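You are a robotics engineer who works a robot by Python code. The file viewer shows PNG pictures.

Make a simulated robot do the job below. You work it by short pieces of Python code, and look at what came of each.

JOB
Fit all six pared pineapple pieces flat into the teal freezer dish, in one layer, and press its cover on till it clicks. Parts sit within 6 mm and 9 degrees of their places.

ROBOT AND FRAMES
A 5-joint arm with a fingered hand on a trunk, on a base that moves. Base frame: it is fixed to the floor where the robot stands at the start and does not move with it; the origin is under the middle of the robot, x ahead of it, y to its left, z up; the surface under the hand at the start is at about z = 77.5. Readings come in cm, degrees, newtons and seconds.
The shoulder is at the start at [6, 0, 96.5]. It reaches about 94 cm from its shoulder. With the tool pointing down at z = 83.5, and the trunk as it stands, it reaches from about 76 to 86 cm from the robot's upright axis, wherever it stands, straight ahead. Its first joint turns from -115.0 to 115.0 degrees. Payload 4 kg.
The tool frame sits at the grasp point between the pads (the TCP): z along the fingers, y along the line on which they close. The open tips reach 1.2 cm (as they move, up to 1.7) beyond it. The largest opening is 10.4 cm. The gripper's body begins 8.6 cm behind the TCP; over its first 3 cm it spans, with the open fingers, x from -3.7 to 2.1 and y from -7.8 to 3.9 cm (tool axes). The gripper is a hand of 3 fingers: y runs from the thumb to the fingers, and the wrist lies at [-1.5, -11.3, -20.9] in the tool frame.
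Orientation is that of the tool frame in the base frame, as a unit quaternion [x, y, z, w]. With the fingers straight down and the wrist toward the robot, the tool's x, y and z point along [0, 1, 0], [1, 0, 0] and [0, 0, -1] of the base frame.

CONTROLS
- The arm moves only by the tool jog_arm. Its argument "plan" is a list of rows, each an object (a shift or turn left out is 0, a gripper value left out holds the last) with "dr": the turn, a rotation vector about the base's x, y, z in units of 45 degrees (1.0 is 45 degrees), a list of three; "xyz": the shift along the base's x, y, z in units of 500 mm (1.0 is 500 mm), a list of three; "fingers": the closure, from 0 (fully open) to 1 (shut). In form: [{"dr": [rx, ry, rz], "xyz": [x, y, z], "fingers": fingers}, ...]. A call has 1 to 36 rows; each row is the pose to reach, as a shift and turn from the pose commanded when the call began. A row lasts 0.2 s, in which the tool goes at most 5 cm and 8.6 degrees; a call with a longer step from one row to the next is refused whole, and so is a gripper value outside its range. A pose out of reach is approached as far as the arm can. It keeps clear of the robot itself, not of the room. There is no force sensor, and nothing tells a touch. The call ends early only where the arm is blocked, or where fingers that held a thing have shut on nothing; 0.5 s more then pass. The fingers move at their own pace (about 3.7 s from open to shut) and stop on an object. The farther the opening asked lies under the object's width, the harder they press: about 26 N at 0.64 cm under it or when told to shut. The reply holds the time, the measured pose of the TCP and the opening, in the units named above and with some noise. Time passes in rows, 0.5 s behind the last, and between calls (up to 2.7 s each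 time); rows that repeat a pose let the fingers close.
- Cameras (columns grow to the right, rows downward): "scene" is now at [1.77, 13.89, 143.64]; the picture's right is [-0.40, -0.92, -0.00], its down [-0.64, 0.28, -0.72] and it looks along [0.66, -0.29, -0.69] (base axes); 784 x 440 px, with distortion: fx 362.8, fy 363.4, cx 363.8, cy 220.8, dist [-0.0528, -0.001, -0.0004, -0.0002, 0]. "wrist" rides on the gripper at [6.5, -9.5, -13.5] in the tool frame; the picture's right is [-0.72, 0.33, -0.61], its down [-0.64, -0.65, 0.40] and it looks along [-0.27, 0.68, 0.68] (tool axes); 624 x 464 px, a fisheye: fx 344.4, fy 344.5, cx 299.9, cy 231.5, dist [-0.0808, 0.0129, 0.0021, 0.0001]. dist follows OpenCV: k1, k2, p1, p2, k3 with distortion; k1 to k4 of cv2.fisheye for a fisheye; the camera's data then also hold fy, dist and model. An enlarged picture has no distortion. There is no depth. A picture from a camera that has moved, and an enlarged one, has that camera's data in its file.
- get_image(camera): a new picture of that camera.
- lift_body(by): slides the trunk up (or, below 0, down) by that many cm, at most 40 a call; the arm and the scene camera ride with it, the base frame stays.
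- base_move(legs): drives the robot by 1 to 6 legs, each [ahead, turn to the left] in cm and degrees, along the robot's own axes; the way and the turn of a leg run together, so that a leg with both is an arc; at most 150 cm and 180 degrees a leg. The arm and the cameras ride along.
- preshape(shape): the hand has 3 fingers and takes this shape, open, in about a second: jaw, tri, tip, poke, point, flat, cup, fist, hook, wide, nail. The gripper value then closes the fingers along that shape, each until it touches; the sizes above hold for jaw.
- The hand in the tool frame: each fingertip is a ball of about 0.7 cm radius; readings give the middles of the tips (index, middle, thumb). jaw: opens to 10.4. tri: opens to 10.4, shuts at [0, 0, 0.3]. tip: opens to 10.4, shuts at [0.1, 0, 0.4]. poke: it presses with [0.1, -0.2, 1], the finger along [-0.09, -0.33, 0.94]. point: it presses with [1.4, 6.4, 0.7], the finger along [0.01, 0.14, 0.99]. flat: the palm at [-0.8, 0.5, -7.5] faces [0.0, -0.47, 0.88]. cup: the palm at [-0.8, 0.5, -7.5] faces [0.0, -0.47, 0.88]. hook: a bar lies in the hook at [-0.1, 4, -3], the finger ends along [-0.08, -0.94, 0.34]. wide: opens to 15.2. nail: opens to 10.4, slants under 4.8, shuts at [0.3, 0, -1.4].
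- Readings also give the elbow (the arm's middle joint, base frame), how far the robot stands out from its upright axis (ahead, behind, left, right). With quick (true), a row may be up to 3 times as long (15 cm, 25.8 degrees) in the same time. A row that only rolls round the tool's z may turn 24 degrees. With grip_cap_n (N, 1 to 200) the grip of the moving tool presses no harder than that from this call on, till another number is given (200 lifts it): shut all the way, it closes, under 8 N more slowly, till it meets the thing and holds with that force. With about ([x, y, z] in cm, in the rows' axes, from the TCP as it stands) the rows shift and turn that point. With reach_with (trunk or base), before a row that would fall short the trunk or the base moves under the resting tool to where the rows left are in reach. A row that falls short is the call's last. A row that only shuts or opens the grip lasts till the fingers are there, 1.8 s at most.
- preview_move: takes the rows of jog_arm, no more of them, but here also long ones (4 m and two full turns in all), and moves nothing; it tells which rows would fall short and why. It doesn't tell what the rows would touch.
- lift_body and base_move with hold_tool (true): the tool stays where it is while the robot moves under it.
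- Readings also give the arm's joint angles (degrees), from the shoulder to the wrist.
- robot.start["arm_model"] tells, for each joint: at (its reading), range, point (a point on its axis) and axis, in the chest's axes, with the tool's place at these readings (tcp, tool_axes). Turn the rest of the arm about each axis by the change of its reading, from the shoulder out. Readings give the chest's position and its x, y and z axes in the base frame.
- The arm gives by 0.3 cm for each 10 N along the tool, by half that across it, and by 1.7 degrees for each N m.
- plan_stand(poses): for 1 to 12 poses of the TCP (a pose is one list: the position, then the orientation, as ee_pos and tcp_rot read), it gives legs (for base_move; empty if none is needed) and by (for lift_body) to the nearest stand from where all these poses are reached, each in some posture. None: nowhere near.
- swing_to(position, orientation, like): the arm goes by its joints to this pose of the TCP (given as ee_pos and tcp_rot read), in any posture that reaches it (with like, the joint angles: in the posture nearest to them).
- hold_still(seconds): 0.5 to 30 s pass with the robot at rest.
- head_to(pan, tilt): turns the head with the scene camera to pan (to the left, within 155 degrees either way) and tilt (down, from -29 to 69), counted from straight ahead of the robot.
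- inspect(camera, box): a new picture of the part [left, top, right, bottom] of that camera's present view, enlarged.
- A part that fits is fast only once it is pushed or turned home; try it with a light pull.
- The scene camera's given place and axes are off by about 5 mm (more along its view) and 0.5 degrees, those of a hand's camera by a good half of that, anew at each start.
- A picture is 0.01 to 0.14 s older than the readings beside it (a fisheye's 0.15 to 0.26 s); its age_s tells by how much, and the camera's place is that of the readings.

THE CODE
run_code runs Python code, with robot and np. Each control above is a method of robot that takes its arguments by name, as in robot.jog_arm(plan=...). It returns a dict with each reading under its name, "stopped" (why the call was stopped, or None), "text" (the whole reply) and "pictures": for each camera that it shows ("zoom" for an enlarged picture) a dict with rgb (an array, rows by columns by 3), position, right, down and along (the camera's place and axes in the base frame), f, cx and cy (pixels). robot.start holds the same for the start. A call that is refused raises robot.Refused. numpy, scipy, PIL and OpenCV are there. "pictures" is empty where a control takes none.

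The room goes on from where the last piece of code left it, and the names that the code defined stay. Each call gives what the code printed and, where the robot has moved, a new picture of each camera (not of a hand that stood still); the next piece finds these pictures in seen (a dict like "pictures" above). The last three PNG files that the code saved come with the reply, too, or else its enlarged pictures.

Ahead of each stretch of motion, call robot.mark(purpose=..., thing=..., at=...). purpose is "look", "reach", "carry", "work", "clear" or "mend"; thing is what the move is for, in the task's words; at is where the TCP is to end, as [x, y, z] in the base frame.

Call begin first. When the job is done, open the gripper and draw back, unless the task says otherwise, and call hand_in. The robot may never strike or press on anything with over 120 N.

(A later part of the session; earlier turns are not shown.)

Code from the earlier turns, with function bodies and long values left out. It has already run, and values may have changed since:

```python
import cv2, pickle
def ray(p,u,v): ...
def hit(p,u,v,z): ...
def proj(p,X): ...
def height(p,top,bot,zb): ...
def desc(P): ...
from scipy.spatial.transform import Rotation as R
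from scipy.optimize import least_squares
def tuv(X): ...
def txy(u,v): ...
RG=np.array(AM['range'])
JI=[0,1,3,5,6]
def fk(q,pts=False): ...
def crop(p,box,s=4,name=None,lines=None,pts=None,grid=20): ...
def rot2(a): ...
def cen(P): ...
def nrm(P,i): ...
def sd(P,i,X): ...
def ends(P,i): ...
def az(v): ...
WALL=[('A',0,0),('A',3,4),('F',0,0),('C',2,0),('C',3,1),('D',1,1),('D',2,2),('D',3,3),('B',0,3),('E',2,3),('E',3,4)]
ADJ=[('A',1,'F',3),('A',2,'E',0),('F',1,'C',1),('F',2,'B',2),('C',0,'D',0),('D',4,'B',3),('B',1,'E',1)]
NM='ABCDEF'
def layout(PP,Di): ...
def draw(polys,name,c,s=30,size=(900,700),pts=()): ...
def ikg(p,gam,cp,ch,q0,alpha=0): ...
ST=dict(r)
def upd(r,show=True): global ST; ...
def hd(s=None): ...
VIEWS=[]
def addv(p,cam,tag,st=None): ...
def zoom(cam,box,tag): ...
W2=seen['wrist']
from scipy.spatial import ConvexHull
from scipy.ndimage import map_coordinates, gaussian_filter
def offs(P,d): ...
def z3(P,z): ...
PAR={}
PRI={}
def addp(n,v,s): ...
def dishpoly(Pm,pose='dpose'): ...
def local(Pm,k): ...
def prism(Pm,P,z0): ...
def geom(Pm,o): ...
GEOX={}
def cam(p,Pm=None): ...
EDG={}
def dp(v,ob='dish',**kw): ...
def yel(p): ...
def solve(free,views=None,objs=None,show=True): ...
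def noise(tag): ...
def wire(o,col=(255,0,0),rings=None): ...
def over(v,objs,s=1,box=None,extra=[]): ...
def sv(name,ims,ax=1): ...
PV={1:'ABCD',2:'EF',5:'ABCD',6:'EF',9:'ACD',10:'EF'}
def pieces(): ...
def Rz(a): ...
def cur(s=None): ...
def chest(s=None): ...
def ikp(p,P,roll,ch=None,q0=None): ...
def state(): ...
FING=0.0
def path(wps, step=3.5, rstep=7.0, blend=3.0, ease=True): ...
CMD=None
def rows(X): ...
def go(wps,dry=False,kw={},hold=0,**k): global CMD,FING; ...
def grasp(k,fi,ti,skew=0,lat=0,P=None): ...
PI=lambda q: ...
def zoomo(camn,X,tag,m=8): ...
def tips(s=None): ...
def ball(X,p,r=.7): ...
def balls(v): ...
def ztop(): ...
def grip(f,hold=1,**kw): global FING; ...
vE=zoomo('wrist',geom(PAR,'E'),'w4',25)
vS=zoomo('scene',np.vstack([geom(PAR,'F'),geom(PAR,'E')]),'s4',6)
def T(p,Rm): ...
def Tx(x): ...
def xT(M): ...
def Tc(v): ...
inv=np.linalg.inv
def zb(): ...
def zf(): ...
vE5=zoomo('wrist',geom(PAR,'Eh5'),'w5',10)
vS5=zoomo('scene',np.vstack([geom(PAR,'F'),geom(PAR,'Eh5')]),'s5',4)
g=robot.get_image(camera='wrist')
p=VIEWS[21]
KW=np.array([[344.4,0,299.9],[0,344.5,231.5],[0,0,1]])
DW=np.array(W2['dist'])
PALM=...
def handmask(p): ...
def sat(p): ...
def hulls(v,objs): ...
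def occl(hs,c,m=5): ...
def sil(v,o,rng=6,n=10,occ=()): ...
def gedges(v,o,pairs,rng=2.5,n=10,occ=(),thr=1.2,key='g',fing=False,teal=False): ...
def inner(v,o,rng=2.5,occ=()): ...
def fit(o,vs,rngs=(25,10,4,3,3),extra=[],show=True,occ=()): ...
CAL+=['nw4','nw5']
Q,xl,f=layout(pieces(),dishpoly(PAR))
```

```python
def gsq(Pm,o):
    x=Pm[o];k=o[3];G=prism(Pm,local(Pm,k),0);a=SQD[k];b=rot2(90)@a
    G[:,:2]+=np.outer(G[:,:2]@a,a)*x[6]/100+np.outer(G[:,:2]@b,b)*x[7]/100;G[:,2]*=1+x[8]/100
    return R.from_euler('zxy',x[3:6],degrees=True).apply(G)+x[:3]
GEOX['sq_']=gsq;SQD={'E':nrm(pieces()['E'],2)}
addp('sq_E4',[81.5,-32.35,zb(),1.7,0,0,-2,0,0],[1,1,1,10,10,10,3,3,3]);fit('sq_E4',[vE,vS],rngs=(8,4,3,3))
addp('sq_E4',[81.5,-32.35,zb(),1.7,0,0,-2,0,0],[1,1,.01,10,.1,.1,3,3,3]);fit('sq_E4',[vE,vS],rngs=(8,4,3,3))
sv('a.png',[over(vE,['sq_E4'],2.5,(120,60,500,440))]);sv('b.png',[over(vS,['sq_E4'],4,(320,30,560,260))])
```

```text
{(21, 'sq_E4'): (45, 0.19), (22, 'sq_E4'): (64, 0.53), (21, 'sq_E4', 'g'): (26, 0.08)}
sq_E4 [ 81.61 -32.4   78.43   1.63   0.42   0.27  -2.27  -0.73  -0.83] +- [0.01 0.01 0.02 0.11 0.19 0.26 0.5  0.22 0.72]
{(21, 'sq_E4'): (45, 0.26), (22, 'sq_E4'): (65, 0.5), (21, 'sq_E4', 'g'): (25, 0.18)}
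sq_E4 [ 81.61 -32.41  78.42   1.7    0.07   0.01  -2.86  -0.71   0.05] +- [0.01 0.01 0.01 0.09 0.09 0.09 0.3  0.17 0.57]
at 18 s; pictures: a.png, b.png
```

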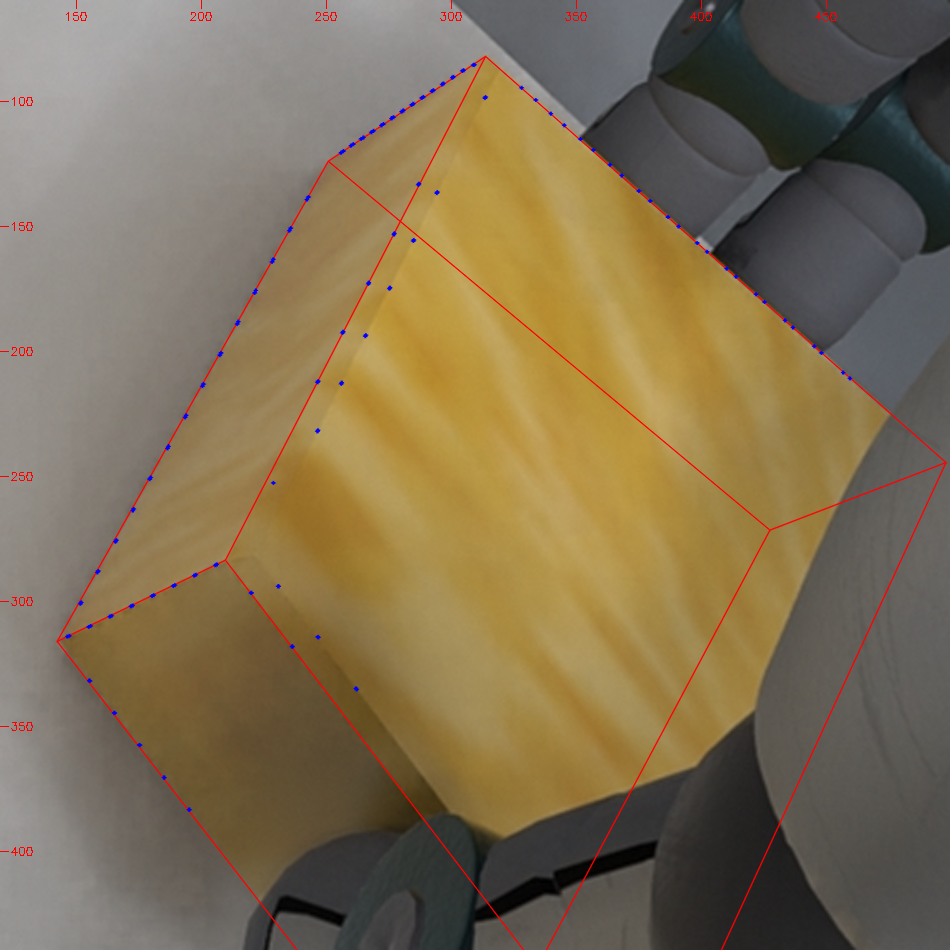

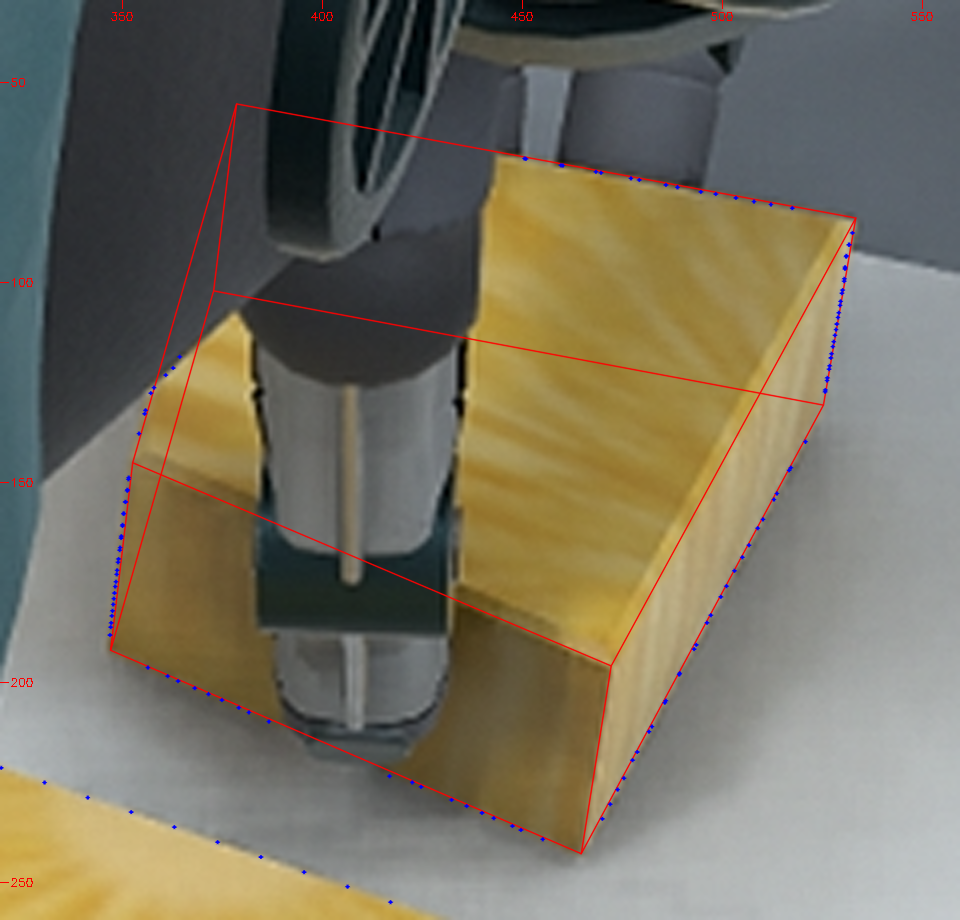

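```python
for vv in([vS],[vE]):
  for sq in(.001,3):
    addp('sq_E4',[81.5,-32.35,zb(),1.7,0,0,0,0,0],[1,1,.01,10,.05,.05,sq,sq,sq]);fit('sq_E4',vv,rngs=(10,6,4,3,3))
addp('sq_E3',[*cen(pieces()['E']),zb(),0,0,0,0,0,0],[1,1,1,10,10,10,.001,.001,.001]);fit('sq_E3',[14],rngs=(4,3,3))
addp('sq_E5',[81.6,-32.2,zb()+5.8,1.7,1,0,0,0,0],[1,1,.3,10,1,1,3,3,3]);fit('sq_E5',[vS5],rngs=(10,6,4,3,3))
```

```text
{(22, 'sq_E4'): (65, 0.26)}
sq_E4 [ 81.65 -32.42  78.42   2.01   0.01   0.01  -0.    -0.    -0.  ] +- [0.02 0.01 0.01 0.14 0.05 0.05 0.   0.   0.  ]
{(22, 'sq_E4'): (66, 0.09)}
sq_E4 [ 81.59 -32.39  78.42   1.84   0.     0.    -2.86  -0.27  -0.82] +- [0.03 0.02 0.01 0.23 0.05 0.05 1.05 0.34 2.16]
{(21, 'sq_E4'): (40, 0.17), (21, 'sq_E4', 'g'): (16, 0.08)}
sq_E4 [ 81.52 -32.39  78.42   1.91  -0.01  -0.01   0.    -0.    -0.  ] +- [0.01 0.01 0.01 0.12 0.05 0.05 0.   0.   0.  ]
{(21, 'sq_E4'): (45, 0.11), (21, 'sq_E4', 'g'): (26, 0.09)}
sq_E4 [ 81.62 -32.43  78.42   1.81   0.01   0.    -2.87  -0.59  -0.22] +- [0.04 0.06 0.01 0.11 0.05 0.05 0.32 2.46 0.58]
{(14, 'sq_E3'): (59, 0.15), (14, 'sq_E3', 'g'): (7, 0.04)}
sq_E3 [ 81.81 -32.46  78.42   0.04  -0.    -0.03  -0.     0.    -0.  ] +- [0.01 0.01 0.02 0.16 0.23 0.28 0.   0.   0.  ]
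{(26, 'sq_E5'): (59, 0.11)}
sq_E5 [ 81.82 -32.46  84.21   1.82   1.83   0.02  -2.    -0.06  -0.47] +- [0.3  0.14 0.28 0.29 0.65 0.8  1.76 0.61 2.33]
at 18 s; pictures: none, as the robot has not moved
```

```python
ZG=2.0
def gsq(Pm,o):
    x=Pm[o];k=o[3];G=prism(Pm,local(Pm,k),-ZG);a=rot2(x[7])@SQD[k]
    G[:,:2]+=np.outer(G[:,:2]@a,a)*x[6]/100
    return R.from_euler('zxy',x[3:6],degrees=True).apply(G)+x[:3]
GEOX['sq_']=gsq
for k in [k for k in EDG if k[1].startswith(('sq_','Eh'))]: EDG.pop(k)
addp('sq_E4',[81.6,-32.4,zb()+ZG,1.7,0,0,-2.5,0],[1,1,.01,10,.1,.1,2,10]);fit('sq_E4',[vE,vS],rngs=(8,4,3,3))
HC=inv(Tc(vE))@Tx(PAR['sq_E4'][:6])
addp('sq_E5',[*xT(Tc(vE5)@HC),*PAR['sq_E4'][6:]],[.05,.05,.05,2,2,2,.3,3]);fit('sq_E5',[vE5],rngs=(8,4,3,3));print(PRI['sq_E5'][0])
HC=inv(Tc(vE5))@Tx(PAR['sq_E5'][:6]);SQ=PAR['sq_E5'][6:]
Ms=[inv(T(*cur(VIEWS[v]['st'])))@Tc(v) for v in(9,14,21)]
for M in Ms: print(xT(M))
def meanT(Ms): return T(np.mean([M[:3,3] for M in Ms],0),R.from_matrix([M[:3,:3] for M in Ms]).mean().as_matrix())
MC=meanT(Ms)
def goal(k,dz=0,sh=(0,0)):
    i=NM.index(k);return Tx(np.r_[xl[3*i:3*i+2]+rot2(PAR['dpose'][2])@np.array(sh),zf()+ZG+dz,xl[3*i+2],0,0])
def stand(Tt,q0,turn=0):
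    cp,h=chest()
    def ch(d):
        a=np.radians(turn);ch_=d*np.sinc(a/2/np.pi);return cp+np.r_[rot2(h+turn/2)@[ch_,0],0],h+turn
    def res(x):
        q=np.zeros(7);q[JI]=x[:5];a,b=fk(q);c_,h_=ch(x[5]);return np.r_[Rz(h_)@a+c_-Tt[:3,3],20*R.from_matrix(Rz(h_)@b@Tt[:3,:3].T).as_rotvec()]
    s=least_squares(res,np.r_[np.array(q0,float)[JI],0]);return s.x,tuv(ch(s.x[5])[0]),np.abs(s.fun).max()
Tt=goal('E')@inv(MC@HC);print(xT(Tt))
for tn in(0,-10,-20):print(tn,stand(Tt,[90,30,0,120,0,-10,0],tn))
```

```text
{(21, 'sq_E4'): (45, 0.34), (22, 'sq_E4'): (65, 0.54), (21, 'sq_E4', 'g'): (26, 0.15)}
sq_E4 [ 81.58 -32.4   80.44   1.38   0.02  -0.01  -3.01 -15.56] +- [0.01 0.01 0.01 0.13 0.08 0.09 0.2  3.6 ]
{(25, 'sq_E5'): (46, 0.18), (25, 'sq_E5', 'g'): (29, 0.07)}
sq_E5 [ 81.54 -32.45  85.91   1.37   1.19  -0.69  -3.18 -13.09] +- [0.01 0.02 0.03 0.11 0.14 0.2  0.25 2.54]
[ 81.51 -32.43  85.93   1.38   0.04  -0.12  -3.01 -15.56]
[  6.59  -9.24 -13.34 153.23 -43.3  -21.72]
[  6.56  -9.3  -13.31 153.2  -43.3  -21.62]
[  6.71  -9.36 -13.38 153.27 -43.32 -21.91]
[ 74.31   2.99  81.02 115.77   3.94 179.47]
0 (array([ 92.88,  31.88, 127.33, -18.52,  -5.24,  23.73]), array([ 13.33, -39.47]), np.float64(1.4210854715202004e-14))
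-10 (array([ 82.87,  29.37, 133.24, -21.92,  -5.24,  23.78]), array([ 13.37, -37.4 ]), np.float64(7.673861546209082e-13))
-20 (array([ 72.87,  27.02, 139.02, -25.36,  -5.24,  24.26]), array([ 13.23, -35.28]), np.float64(1.3059491266176337e-09))
at 18 s; pictures: none, as the robot has not moved
```

```python
addp('sq_E4',[81.6,-32.4,zb()+ZG,1.7,0,0,-2.5,0],[1,1,.01,10,.1,.1,2,3]);fit('sq_E4',[vE,vS],rngs=(8,4,3,3),extra=['ns4'])
HC=inv(Tc(vE))@Tx(PAR['sq_E4'][:6])
addp('sq_E5',[*xT(Tc(vE5)@HC),*PAR['sq_E4'][6:]],[.05,.05,.05,2,2,2,.3,1]);fit('sq_E5',[vE5],rngs=(8,4,3,3))
HC=inv(Tc(vE5))@Tx(PAR['sq_E5'][:6]);SQ=PAR['sq_E5'][6:]
def path(wps,step=3.5,rstep=7.0,blend=3.0,ease=True):
    s0=state()
    if CMD is not None: s0[:3]=CMD[0]
    W=np.array([np.r_[s0,FING]]+[np.array(w,float) for w in wps])
    cost=lambda d:np.maximum(np.linalg.norm(d[...,:3],axis=-1)/step,np.hypot(d[...,3],d[...,4])/rstep+np.linalg.norm(d[...,:2],axis=-1)*0.5/rstep)
    s=np.r_[0,np.cumsum(np.maximum(cost(np.diff(W,axis=0)),1e-3))];ds=s[-1]/400;t=np.linspace(0,s[-1],401)
    X=np.stack([np.interp(t,s,W[:,i]) for i in range(6)],1)
    k=min(int(blend/step/ds/2),150)
    if k>0 and len(W)>2:
        Xp=np.vstack([2*X[0]-X[k:0:-1],X,2*X[-1]-X[-2:-k-2:-1]]);X=np.stack([np.convolve(Xp[:,i],np.ones(2*k+1)/(2*k+1),'valid') for i in range(6)],1)
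    if ease: w=np.r_[.6,np.ones(max(0,int(np.ceil(s[-1]-1.3)))),.5,.18,.02] if s[-1]>.5 else np.array([.7,.27,.03])
    else: w=np.r_[.6,np.ones(max(0,int(np.ceil(s[-1]-1.2)))),.6]
    tt=np.cumsum(w)/w.sum()*s[-1]
    return np.stack([np.interp(tt,t,X[:,i]) for i in range(6)],1)
def place(G,Ht,q0=None,wy=4):
    # best 5-joint pose for the held thing (Ht in the tool) at goal G; the bottom's place counts
    cp,h=chest();B=np.array([0,0,-ZG*.6,1])
    def tool(x): q=np.zeros(7);q[JI]=x;a,b=fk(q);return T(Rz(h)@a+cp,Rz(h)@b),q
    def res(x):
        M=tool(x)[0]@Ht;return np.r_[100*((M-G)@B)[:3],R.from_matrix(M[:3,:3]@G[:3,:3].T).as_rotvec(degrees=True)*[1,1,wy]]
    s=least_squares(res,np.clip(np.array(ST['joint angles'] if q0 is None else q0,float)[JI],RG[JI,0]+.6,RG[JI,1]-.6),bounds=(RG[JI,0]+.5,RG[JI,1]-.5));M,q=tool(s.x);print('place q',q[JI],'rot left',s.fun[3:]/[1,1,wy],'pos left',s.fun[:3]/100)
    return np.r_[M[:3,3],PI(q),q[6]]
def drive(legs):
    global CMD
    r=upd(robot.base_move(legs=[[float(a),float(b)] for a,b in legs]));CMD=None
    if r['stopped']: print(r['text'])
    return r
x,_,e=stand(goal('E')@inv(MC@HC),[90,30,0,120,0,-10,0]);print(x)
drive([[x[5],0]])
w=place(goal('E',2.2,(.1,-.1)),MC@HC,[90,30,0,120,0,-10,0])
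r=go([[w[0],w[1],85.5,w[3],w[4],1],[*w,1]],step=3)
```

```text
{(21, 'sq_E4'): (45, 0.11), (22, 'sq_E4'): (65, 0.1), (21, 'sq_E4', 'g'): (26, 0.1)}
sq_E4 [ 81.6  -32.44  80.42   1.81   0.01  -0.01  -2.98  -2.12] +- [0.01 0.01 0.01 0.11 0.08 0.09 0.22 2.5 ]
ns4 [-0.03  0.    0.01 -0.01  0.02 -0.02] +- [0.06 0.06 0.06 0.05 0.03 0.04]
{(25, 'sq_E5'): (46, 0.11), (25, 'sq_E5', 'g'): (29, 0.08)}
sq_E5 [ 81.56 -32.47  85.89   1.67   1.39  -0.67  -3.06  -2.33] +- [0.01 0.02 0.03 0.09 0.13 0.2  0.25 0.98]
[ 93.36  31.84 127.44 -18.72  -5.48  24.17]
{'stopped': None, 'clock': 19.8, 'ee_pos': [92.94, -10.65, 86.77], 'tcp_rot': [0.866, 0.5, -0.005, 0.024], 'width': 5.49, 'fingertips': [[0.58, 3.28, 0.36], [-1.18, 3.5, 0.4], [0.04, -3.47, 0.31]], 'joint angles': [95.4, 51.7, 0.0, 73.4, 0.0, 15.8, -3.2], 'robot x, y, heading': [28.38, 21.84, 63.1], 'chest position': [28.63, 21.81, 106.41]} hd 62.96 uv [ 12.62 -39.46]
place q [ 93.76  27.97 128.08 -15.49  -5.98] rot left [-0.27  0.16 -0.01] pos left [0. 0. 0.]
{'stopped': None, 'clock': 22.5, 'ee_pos': [74.18, 2.95, 83.25], 'tcp_rot': [0.847, 0.53, -0.017, 0.033], 'width': 5.44, 'fingertips': [[0.52, 3.44, 0.41], [-1.18, 3.5, 0.4], [0.11, -3.52, 0.32]], 'joint angles': [93.6, 27.9, 0.0, 128.0, 0.0, -15.2, -6.1], 'robot x, y, heading': [28.37, 21.83, 63.1], 'chest position': [28.5, 21.67, 106.37]} hd 62.96 uv [ 12.81 -39.51]
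12 rows; err [ 0.02 -0.02  0.01] [0.17 0.05 0.17]
at 22 s; pictures: scene, wrist
```

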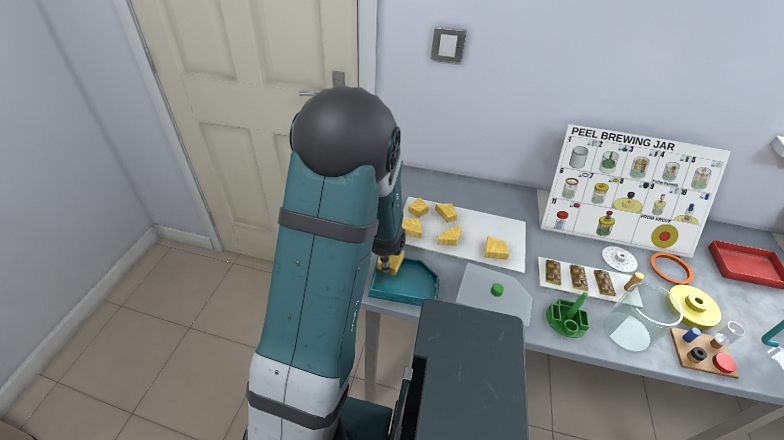

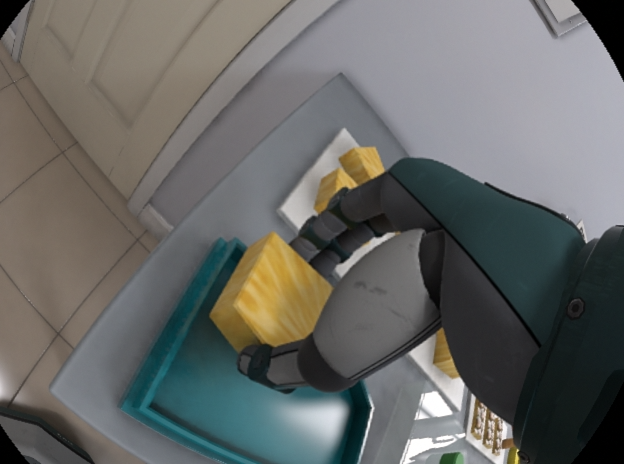

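```python
DISH='dish'
def dpairs(v,o=None):
    o=o or DISH;G=geom(PAR,o);C=cam(VIEWS[v])['position'];D=G[10:15];pr=[]
    for i in range(5):
        j=(i+1)%5;d=sd(D,i,C)/(C[2]-D[0,2])
        pr+=[(i,j),(5+i,5+j)]
        if d<.6: pr.append((10+i,10+j))
        if d<-.12: pr.append((15+i,15+j))
        if d>.2: pr.append((20+i,20+j))
    return pr
def coarse(vs,tag,occ,R_=.3,o=None):
    o=o or DISH;S=[]
    for v in vs:
        p=VIEWS[v];q=cam(p);G=geom(PAR,o);mask=handmask(p);hs=hulls(v,occ);L=gaussian_filter(p['rgb'].astype(float)@[.3,.55,.15],1.2);gy,gx=np.gradient(L);Hh,Ww=L.shape
        tl=gaussian_filter((p['rgb'][...,1].astype(float)-p['rgb'][...,0]>15).astype(float),2)>.15
        X=[];N=[]
        for i,j in dpairs(v,o):
            P=G[i]+np.linspace(.03,.97,30)[:,None]*(G[j]-G[i]);P=P[(P-q['position'])@q['along']>2]
            if len(P)<2: continue
            u=proj(q,P);e=u[-1]-u[0];e/=np.linalg.norm(e)
            for a,c in zip(P,u):
                if 20<c[0]<Ww-20 and 20<c[1]<Hh-20 and not(p['cam']=='wrist' and mask(c,True)) and not occl(hs,c,10): X.append(a);N.append([e[1],-e[0]])
        if X: S.append((q,np.array(X),np.array(N),gx*tl,gy*tl))
    def sc(d):
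        t=0
        for q,X,N,gx,gy in S:
            u=proj(q,X-d).T[::-1];t+=np.sqrt(np.minimum(np.abs(map_coordinates(gx,u,order=1)*N[:,0]+map_coordinates(gy,u,order=1)*N[:,1]),5)).sum()
        return t
    g=np.linspace(-R_,R_,15);Dd=np.array(np.meshgrid(g,g,g if VIEWS[vs[0]]['cam']=='wrist' else [0])).reshape(3,-1).T;s=np.array([sc(d) for d in Dd])
    from scipy.optimize import minimize
    best=min((minimize(lambda d:-sc(d),Dd[i],method='Nelder-Mead',options=dict(initial_simplex=Dd[i]+np.vstack([[0,0,0],.02*np.eye(3)]),maxfev=120)) for i in np.argsort(-s)[:5]),key=lambda r:r.fun)
    PAR['n'+tag][:3]+=best.x;return best.x
def locate(vs,tag,occ,show=True,co=True):
    if co: print('coarse',tag,coarse(vs,tag,occ))
    for rng in(3,2,2):
        for v in vs: gedges(v,DISH,dpairs(v),rng if VIEWS[v]['cam']=='wrist' else 1.5,n=12,occ=occ,thr=1.0,fing=True)
        solve(['n'+tag],views=vs,objs=[DISH],show=False)
    solve(['n'+tag],views=vs,objs=[DISH],show=show)
noise('w6');noise('s6')
addp('sq_E6',[*xT(T(*cur())@MC@HC),*SQ],[.05,.05,.05,2,2,2,.3,1])
vP=zoomo('wrist',np.vstack([geom(PAR,'sq_E6'),geom(PAR,'dish')[[4,29]]]),'w6',15);vD=[zoom('wrist',b,'w6')['id'] for b in([115,320,250,464],[250,365,390,464])];vS=zoomo('scene',np.vstack([geom(PAR,'dish'),geom(PAR,'sq_E6')]),'s6',3)
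locate([vP]+vD,'w6',['sq_E6']);locate([vS],'s6',['sq_E6'])
addp('sq_E6',[*xT(Tc(vP)@HC),*SQ],[.05,.05,.05,2,2,2,.3,1]);print(PAR['sq_E6']);fit('sq_E6',[vP],rngs=(8,4,3,3));fit('sq_E6',[vP,vS],rngs=(4,3,3))
print('goal',xT(goal('E')))
sv('a.png',[over(v,['dish','sq_E6']) for v in [vP]+vD]);sv('b.png',[over(vS,['dish','sq_E6'],2)])
```

```text
33 wrist 1000.5 405.2 46.8 (624, 624, 3) [68.43 13.85 95.91] [ 0.5  -0.59 -0.63]
34 wrist 832.3 711.1 -222.2 (624, 624, 3) [68.43 13.85 95.91] [ 0.5  -0.59 -0.63]
35 wrist 1192.8 218.3 -458.4 (624, 624, 3) [68.43 13.85 95.91] [ 0.5  -0.59 -0.63]
36 scene 2351.6 132.9 -150.5 (443, 784, 3) [ 18.74  22.41 153.57] [ 0.7  -0.15 -0.69]
coarse w6 [-0.13  0.04  0.09]
{(33, 'dish', 'g'): (41, 0.18), (34, 'dish', 'g'): (75, 0.21), (35, 'dish', 'g'): (80, 0.37)}
nw6 [-0.14  0.03  0.07 -0.01  0.02  0.07] +- [0.01 0.01 0.02 0.05 0.04 0.02]
coarse s6 [-0.06 -0.05 -0.04]
{(36, 'dish', 'g'): (155, 0.16)}
ns6 [-0.01 -0.01 -0.06 -0.03  0.02 -0.  ] +- [0.05 0.05 0.05 0.04 0.03 0.04]
[73.98  2.77 83.05  5.78 -0.15  0.38 -3.06 -2.33]
{(33, 'sq_E6'): (45, 0.11), (33, 'sq_E6', 'g'): (32, 0.08)}
sq_E6 [74.01  2.81 83.03  4.21 -0.73  0.92 -3.09 -2.37] +- [0.01 0.02 0.03 0.09 0.12 0.19 0.25 0.98]
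{(33, 'sq_E6'): (45, 0.13), (36, 'sq_E6'): (37, 0.28), (33, 'sq_E6', 'g'): (31, 0.06)}
sq_E6 [73.98  2.84 83.08  4.16 -0.7   1.01 -3.27 -2.52] +- [0.01 0.01 0.02 0.08 0.12 0.18 0.21 0.97]
goal [74.22  2.91 80.69  5.58  0.    0.  ]
at 22 s; pictures: a.png, b.png
```

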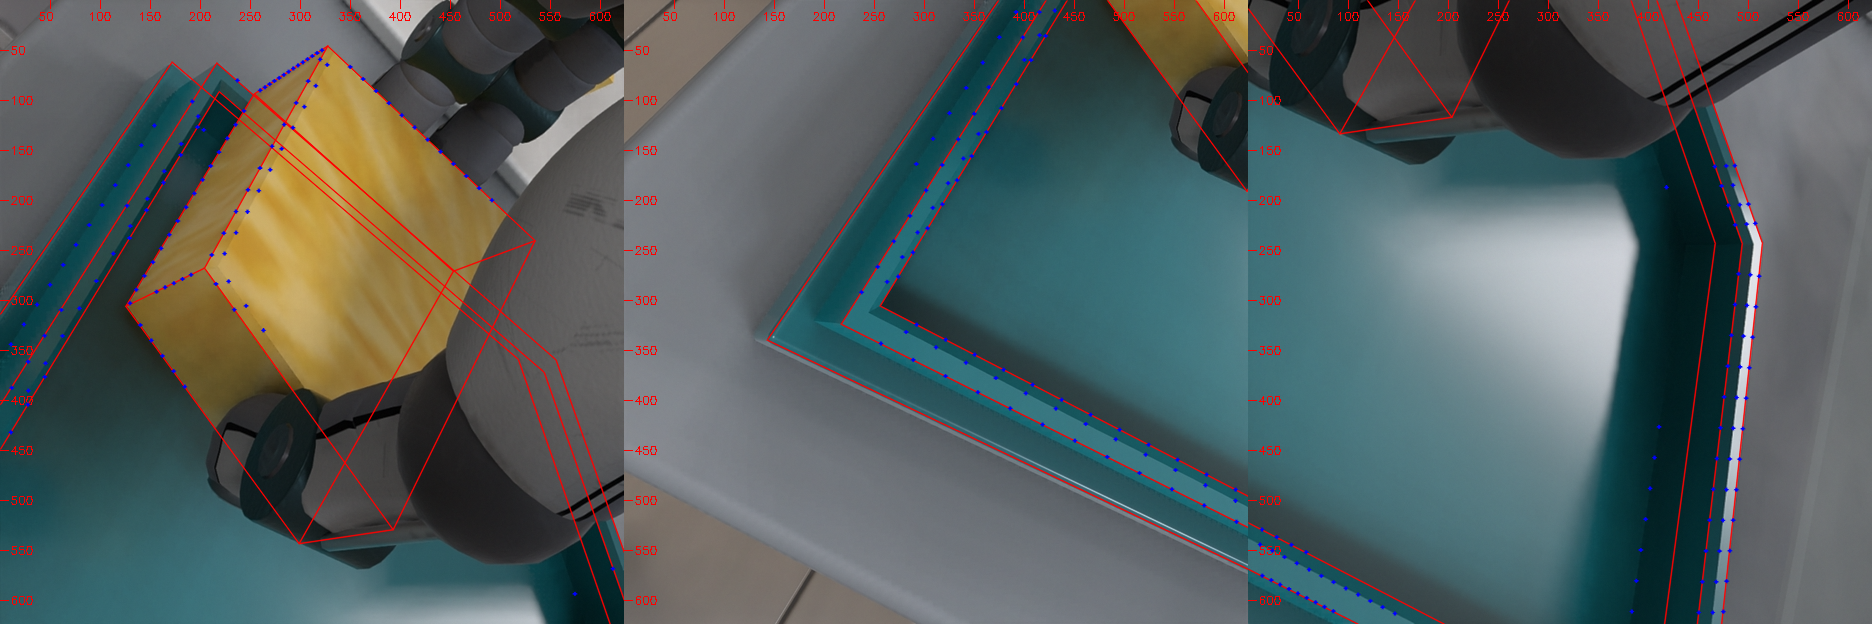

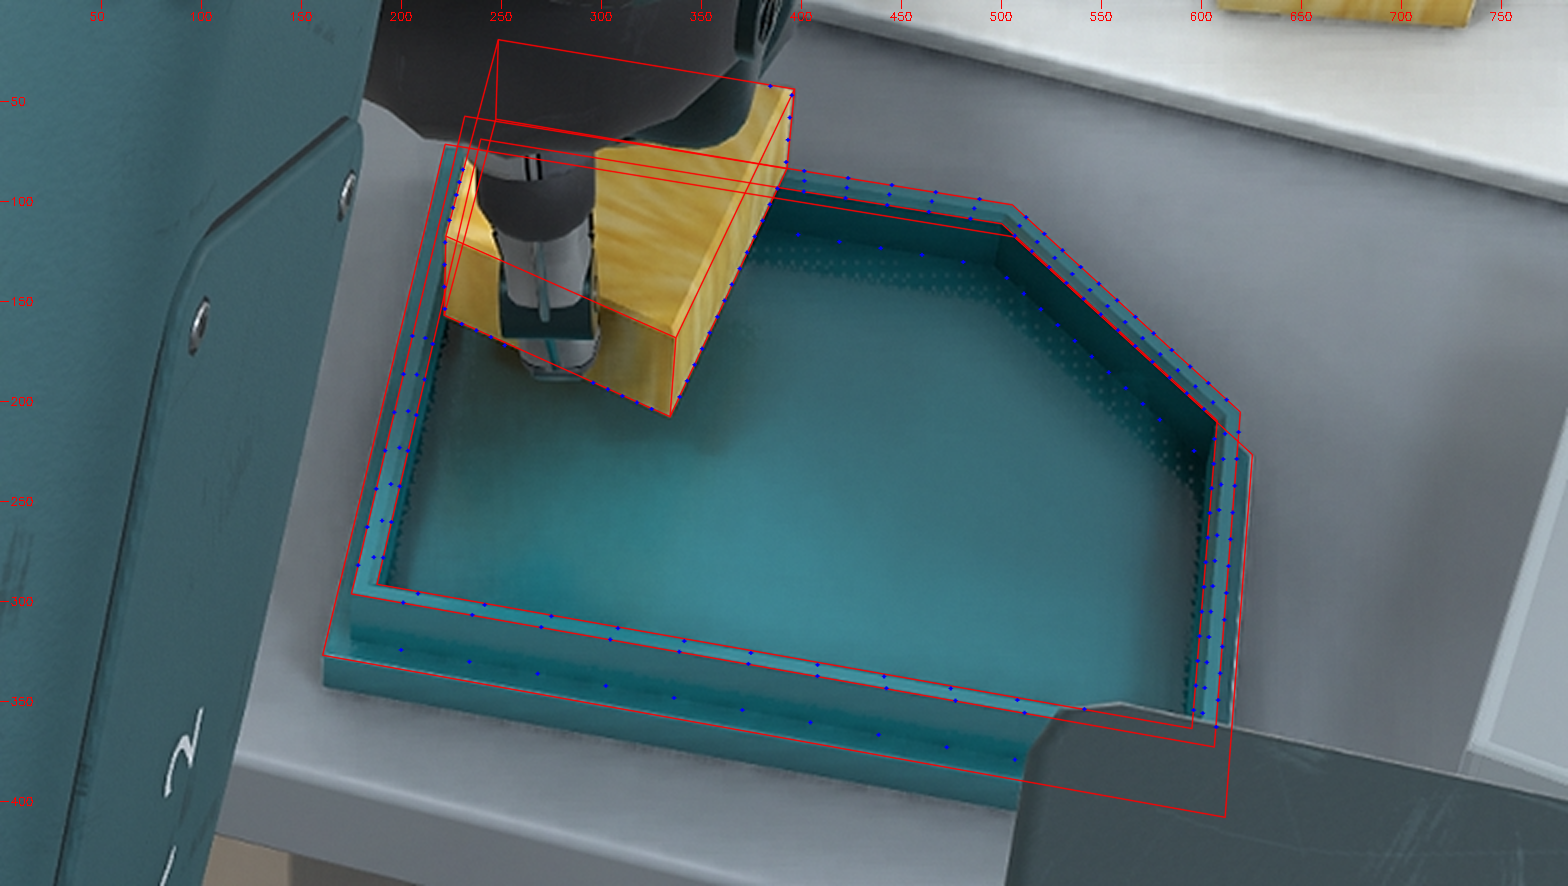

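```python
def gaps(o,placed=()):
    G=geom(PAR,o);n=len(G)//4;B=G[2*n:3*n];k=o[3] if o.startswith('sq_') else o[0];D=geom(PAR,DISH)[10:15];out={}
    for kk,i,w in WALL:
        if kk==k: out[f'wall{w}']=-sd(D,w,ends(B,i))
    for a,i,b,j in ADJ:
        if b==k: a,i,b,j=b,j,a,i
        if a==k and b in placed:
            N=geom(PAR,b+'d');m=len(N)//4;out[b]=sd(N[m:2*m],j,ends(B,i))
    print(k,'gaps',out,'bottom over floor',B[:,2]-PAR['pc'][2]-zf())
NT=[6];PLACED=[]
def measure(k,scene=True,boxes=None,pic=True):
    global HC,SQ,OB,vP,vS,vD
    NT[0]+=1;t=str(NT[0]);noise('w'+t);noise('s'+t);OB=f'sq_{k}{t}'
    addp(OB,[*xT(T(*cur())@MC@HC),*SQ],1);occ=[OB]+[m+'d' for m in PLACED]
    vP=zoomo('wrist',geom(PAR,OB),'w'+t,30)
    p=robot.get_image(camera='wrist')['pictures']['wrist'];p=dict(p,cam='wrist',tag='w'+t);G=geom(PAR,DISH);X=np.vstack([np.linspace(G[i],G[(i+1)%5],30) for i in range(5)]);X=X[(X-p['position'])@p['along']>1];u=proj(cam(p),X)
    u=u[(u[:,0]>5)&(u[:,0]<619)&(u[:,1]>5)&(u[:,1]<460)];u=np.array([c for c in u if cv2.pointPolygonTest(PALM,(float(c[0]),float(c[1])),False)<0],np.float32)
    _,lb,_=cv2.kmeans(u,3,None,(3,30,.1),5,cv2.KMEANS_PP_CENTERS);lb=lb.ravel()
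    vD=[zoom('wrist',b,'w'+t)['id'] for b in boxes or [[*np.maximum(u[lb==i].min(0)-14,0),*np.minimum(u[lb==i].max(0)+14,[624,464])] for i in range(3)]]
    locate([vP]+vD,'w'+t,occ)
    addp(OB,[*xT(Tc(vP)@HC),*SQ],[.04,.04,.04,2,2,2,.3,1]);print('prior',PAR[OB]);fit(OB,[vP],rngs=(12,6,4,3,3),occ=())
    if scene:
        vS=zoomo('scene',np.vstack([geom(PAR,DISH),geom(PAR,OB)]),'s'+t,3);locate([vS],'s'+t,occ);fit(OB,[vP,vS],rngs=(3,3))
    HC=inv(Tc(vP))@Tx(PAR[OB][:6]);SQ=PAR[OB][6:].copy();print('goal',xT(goal(k)));gaps(OB,PLACED)
    if pic:
        sv('a.png',[np.hstack([over(v,[DISH]+occ) for v in vv]) for vv in([vP,vD[0]],vD[1:3])],0)
        if scene: sv('b.png',[over(vS,[DISH]+occ,1.5)])
def Hcmd(): return inv(T(*(CMD or cur())))@Tx(PAR[OB][:6])
OB='sq_E6';HC=inv(Tc(vP))@Tx(PAR[OB][:6]);SQ=PAR[OB][6:].copy();gaps(OB)
Ms.append(inv(T(*cur()))@Tc(vP));MC=meanT(Ms)
H=Hcmd();w1=place(goal('E',1.8,(.06,0)),H);w=place(goal('E',0.9,(.06,0)),H)
r=go([[*w1,1],[*w,1]],step=.6,blend=.4)
measure('E')
```

```text
E gaps {'wall3': array([0.45, 0.3 ]), 'wall4': array([0.32, 0.21])} bottom over floor [2.36 2.46 2.41 2.3 ]
place q [ 93.27  29.06 127.85 -16.81  -7.08] rot left [-1.57  0.94 -0.09] pos left [0. 0. 0.]
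place q [ 93.27  30.53 127.67 -18.11  -7.08] rot left [-1.57  0.94 -0.09] pos left [0. 0. 0.]
{'stopped': None, 'clock': 23.9, 'ee_pos': [74.29, 2.88, 81.7], 'tcp_rot': [0.84, 0.541, -0.023, 0.042], 'width': 5.44, 'fingertips': [[0.52, 3.44, 0.41], [-1.0, 3.45, 0.23], [-0.09, -3.49, 0.27]], 'joint angles': [93.3, 30.6, 0.0, 127.7, 0.0, -18.2, -7.4], 'robot x, y, heading': [28.37, 21.83, 63.1], 'chest position': [28.48, 21.68, 106.37]} hd 62.96 uv [ 12.81 -39.53]
6 rows; err [-0.09 -0.14 -0.05] [-0.24  0.18  0.32]
37 wrist 833.4 387.0 72.8 (624, 624, 3) [68.34 14.   94.14] [ 0.51 -0.59 -0.62]
38 wrist 829.9 676.7 -188.2 (624, 624, 3) [68.34 14.   94.14] [ 0.51 -0.59 -0.62]
39 wrist 1419.4 -110.5 -638.1 (624, 624, 3) [68.34 14.   94.14] [ 0.51 -0.59 -0.62]
40 wrist 1361.3 479.7 135.2 (624, 624, 3) [68.34 14.   94.14] [ 0.51 -0.59 -0.62]
coarse w7 [-0.03  0.03  0.08]
{(37, 'dish', 'g'): (46, 0.19), (38, 'dish', 'g'): (69, 0.33), (39, 'dish', 'g'): (67, 0.32), (40, 'dish', 'g'): (38, 0.29)}
nw7 [-0.05  0.02  0.05 -0.03 -0.01  0.09] +- [0.01 0.01 0.02 0.04 0.04 0.02]
prior [74.27  2.89 81.49  5.5  -1.73  0.86 -3.27 -2.52]
{(37, 'sq_E7'): (31, 0.1), (37, 'sq_E7', 'g'): (32, 0.12)}
sq_E7 [74.23  2.84 81.51  7.06 -3.06  1.59 -3.21 -2.52] +- [0.01 0.02 0.03 0.12 0.18 0.22 0.25 0.99]
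41 scene 2496.3 117.0 -187.0 (443, 784, 3) [ 18.71  22.42 153.57] [ 0.7  -0.15 -0.69]
coarse s7 [-0.07 -0.05 -0.01]
{(41, 'dish', 'g'): (157, 0.18)}
ns7 [-0.02 -0.   -0.03 -0.04  0.02  0.  ] +- [0.05 0.05 0.05 0.04 0.03 0.04]
{(37, 'sq_E7'): (30, 0.2), (37, 'sq_E7', 'g'): (31, 0.1), (41, 'sq_E7'): (56, 0.43)}
sq_E7 [74.22  2.84 81.52  7.06 -2.99  1.61 -3.18 -2.82] +- [0.01 0.01 0.02 0.1  0.16 0.21 0.21 0.98]
goal [74.22  2.91 80.69  5.58  0.    0.  ]
E gaps {'wall3': array([0.07, 0.21]), 'wall4': array([0.16, 0.31])} bottom over floor [0.68 0.96 1.   0.65]
at 24 s; pictures: scene, wrist, a.png, b.png
```

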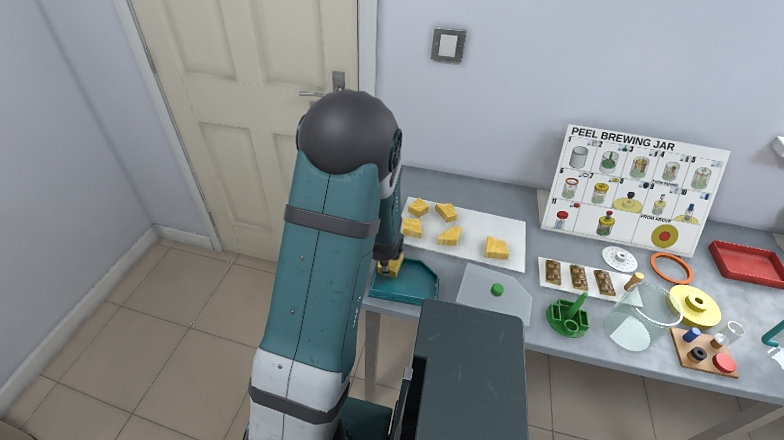

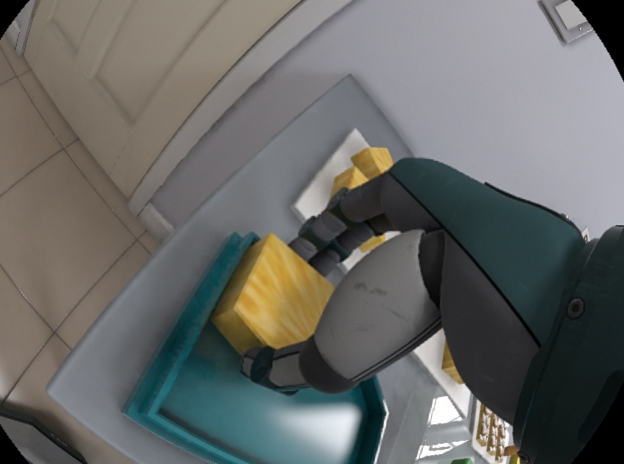

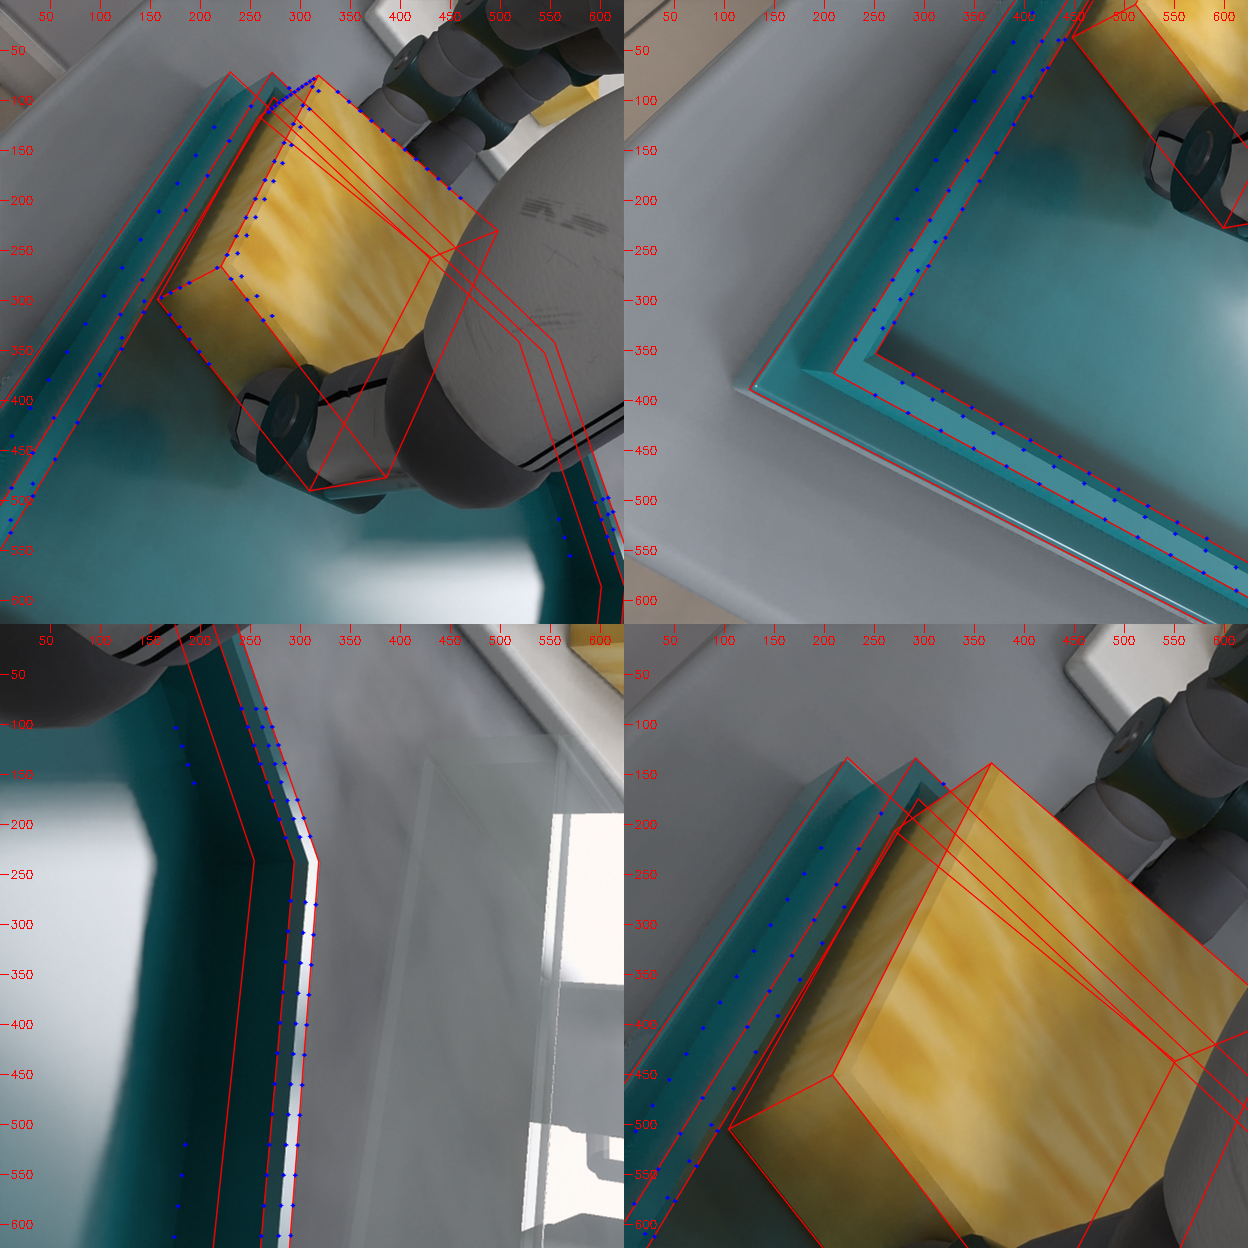

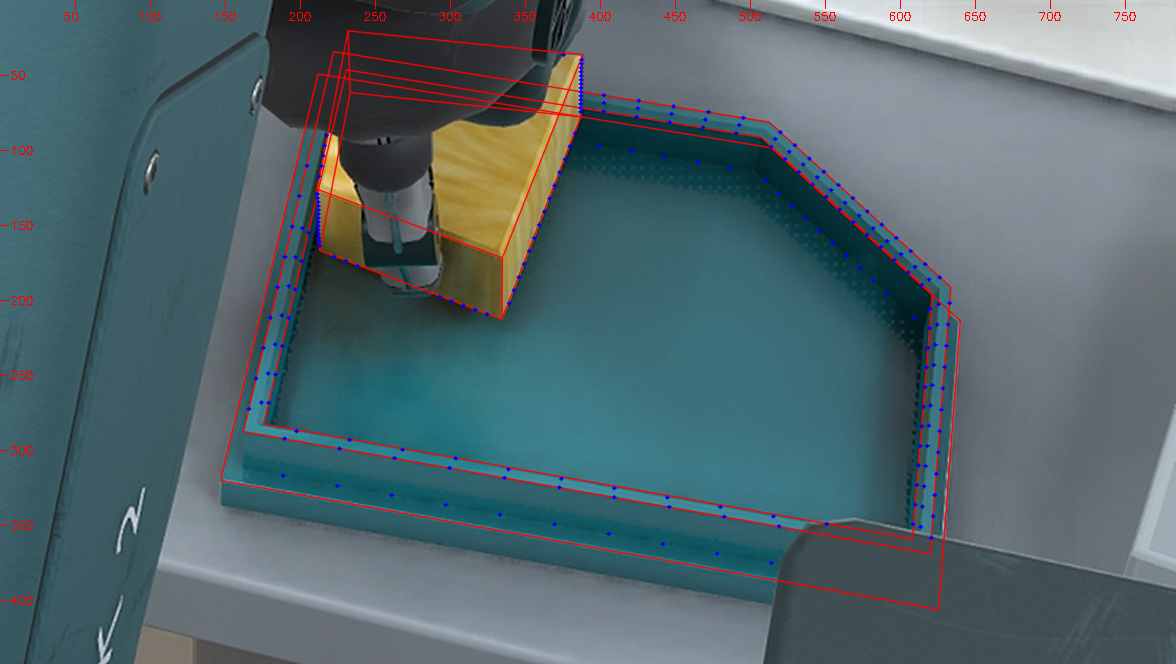

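```python
def go(wps,dry=False,kw={},hold=0,**k):
    global CMD,FING
    X=path(wps,**k);pl,c,qs=rows(X);pl+=[pl[-1]]*hold
    if np.abs(X[:,5]-FING).max()<1e-6: pl=[{a:b for a,b in x.items() if a!='fingers'} for x in pl]
    if dry: print(len(pl),qs[-1],robot.preview_move(plan=pl)['text']);return
    r=upd(robot.jog_arm(plan=pl,**kw));FING=X[-1,5];CMD=c if r['stopped'] is None else None
    p,Rm=cur();print(len(pl),'rows; err',p-c[0],R.from_matrix(Rm@c[1].T).as_rotvec(degrees=True))
    if r['stopped']: print(r['text'])
    return r
Ms.append(inv(T(*cur()))@Tc(vP));MC=meanT(Ms)
w=place(goal('E',0.2,(0,0)),Hcmd())
r=go([[*w,1]],step=.5)
measure('E')
```

```text
place q [ 93.32  31.56 127.54 -18.94  -5.02] rot left [-1.78  1.07 -0.1 ] pos left [0. 0. 0.]
{'stopped': None, 'clock': 24.8, 'ee_pos': [74.26, 3.13, 81.14], 'tcp_rot': [0.85, 0.526, -0.012, 0.036], 'width': 5.45, 'fingertips': [[0.52, 3.44, 0.41], [-1.0, 3.45, 0.23], [0.03, -3.53, 0.34]], 'joint angles': [93.4, 31.6, 0.0, 127.8, 0.0, -19.2, -5.1], 'robot x, y, heading': [28.37, 21.83, 63.1], 'chest position': [28.49, 21.68, 106.37]} hd 62.96 uv [ 12.8  -39.52]
4 rows; err [-0.15  0.02  0.01] [-0.14  0.   -0.08]
42 wrist 823.0 389.4 74.4 (624, 624, 3) [68.41 13.99 93.71] [ 0.51 -0.59 -0.63]
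43 wrist 850.1 655.7 -192.4 (624, 624, 3) [68.41 13.99 93.71] [ 0.51 -0.59 -0.63]
44 wrist 1409.4 457.6 138.7 (624, 624, 3) [68.41 13.99 93.71] [ 0.51 -0.59 -0.63]
45 wrist 1505.1 -209.3 -732.5 (624, 624, 3) [68.41 13.99 93.71] [ 0.51 -0.59 -0.63]
coarse w8 [0.03 0.   0.2 ]
{(42, 'dish', 'g'): (31, 0.16), (43, 'dish', 'g'): (65, 0.27), (44, 'dish', 'g'): (17, 0.19), (45, 'dish', 'g'): (65, 0.32)}
nw8 [-0.02  0.    0.15 -0.08 -0.    0.29] +- [0.01 0.01 0.02 0.05 0.04 0.03]
prior [74.21  2.92 81.04  5.5  -1.77  0.8  -3.18 -2.82]
{(42, 'sq_E8'): (25, 0.13), (42, 'sq_E8', 'g'): (32, 0.14)}
sq_E8 [74.21  2.91 81.04  5.51 -1.88  0.84 -3.22 -2.89] +- [0.01 0.02 0.03 0.14 0.21 0.27 0.26 0.99]
46 scene 2535.3 112.7 -196.8 (443, 784, 3) [ 18.71  22.42 153.57] [ 0.7  -0.15 -0.69]
coarse s8 [ 0.02 -0.06 -0.12]
{(46, 'dish', 'g'): (154, 0.2)}
ns8 [-0.   -0.   -0.06 -0.03  0.02  0.01] +- [0.05 0.05 0.05 0.04 0.03 0.04]
{(42, 'sq_E8'): (25, 0.21), (42, 'sq_E8', 'g'): (32, 0.18), (46, 'sq_E8'): (51, 0.91)}
sq_E8 [74.19  2.94 81.08  5.38 -1.8   1.07 -3.11 -3.14] +- [0.01 0.01 0.02 0.11 0.18 0.24 0.24 0.99]
goal [74.22  2.91 80.69  5.58  0.    0.  ]
E gaps {'wall3': array([0.22, 0.19]), 'wall4': array([0.12, 0.12])} bottom over floor [0.3  0.47 0.49 0.27]
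at 25 s; pictures: scene, wrist, a.png, b.png
```

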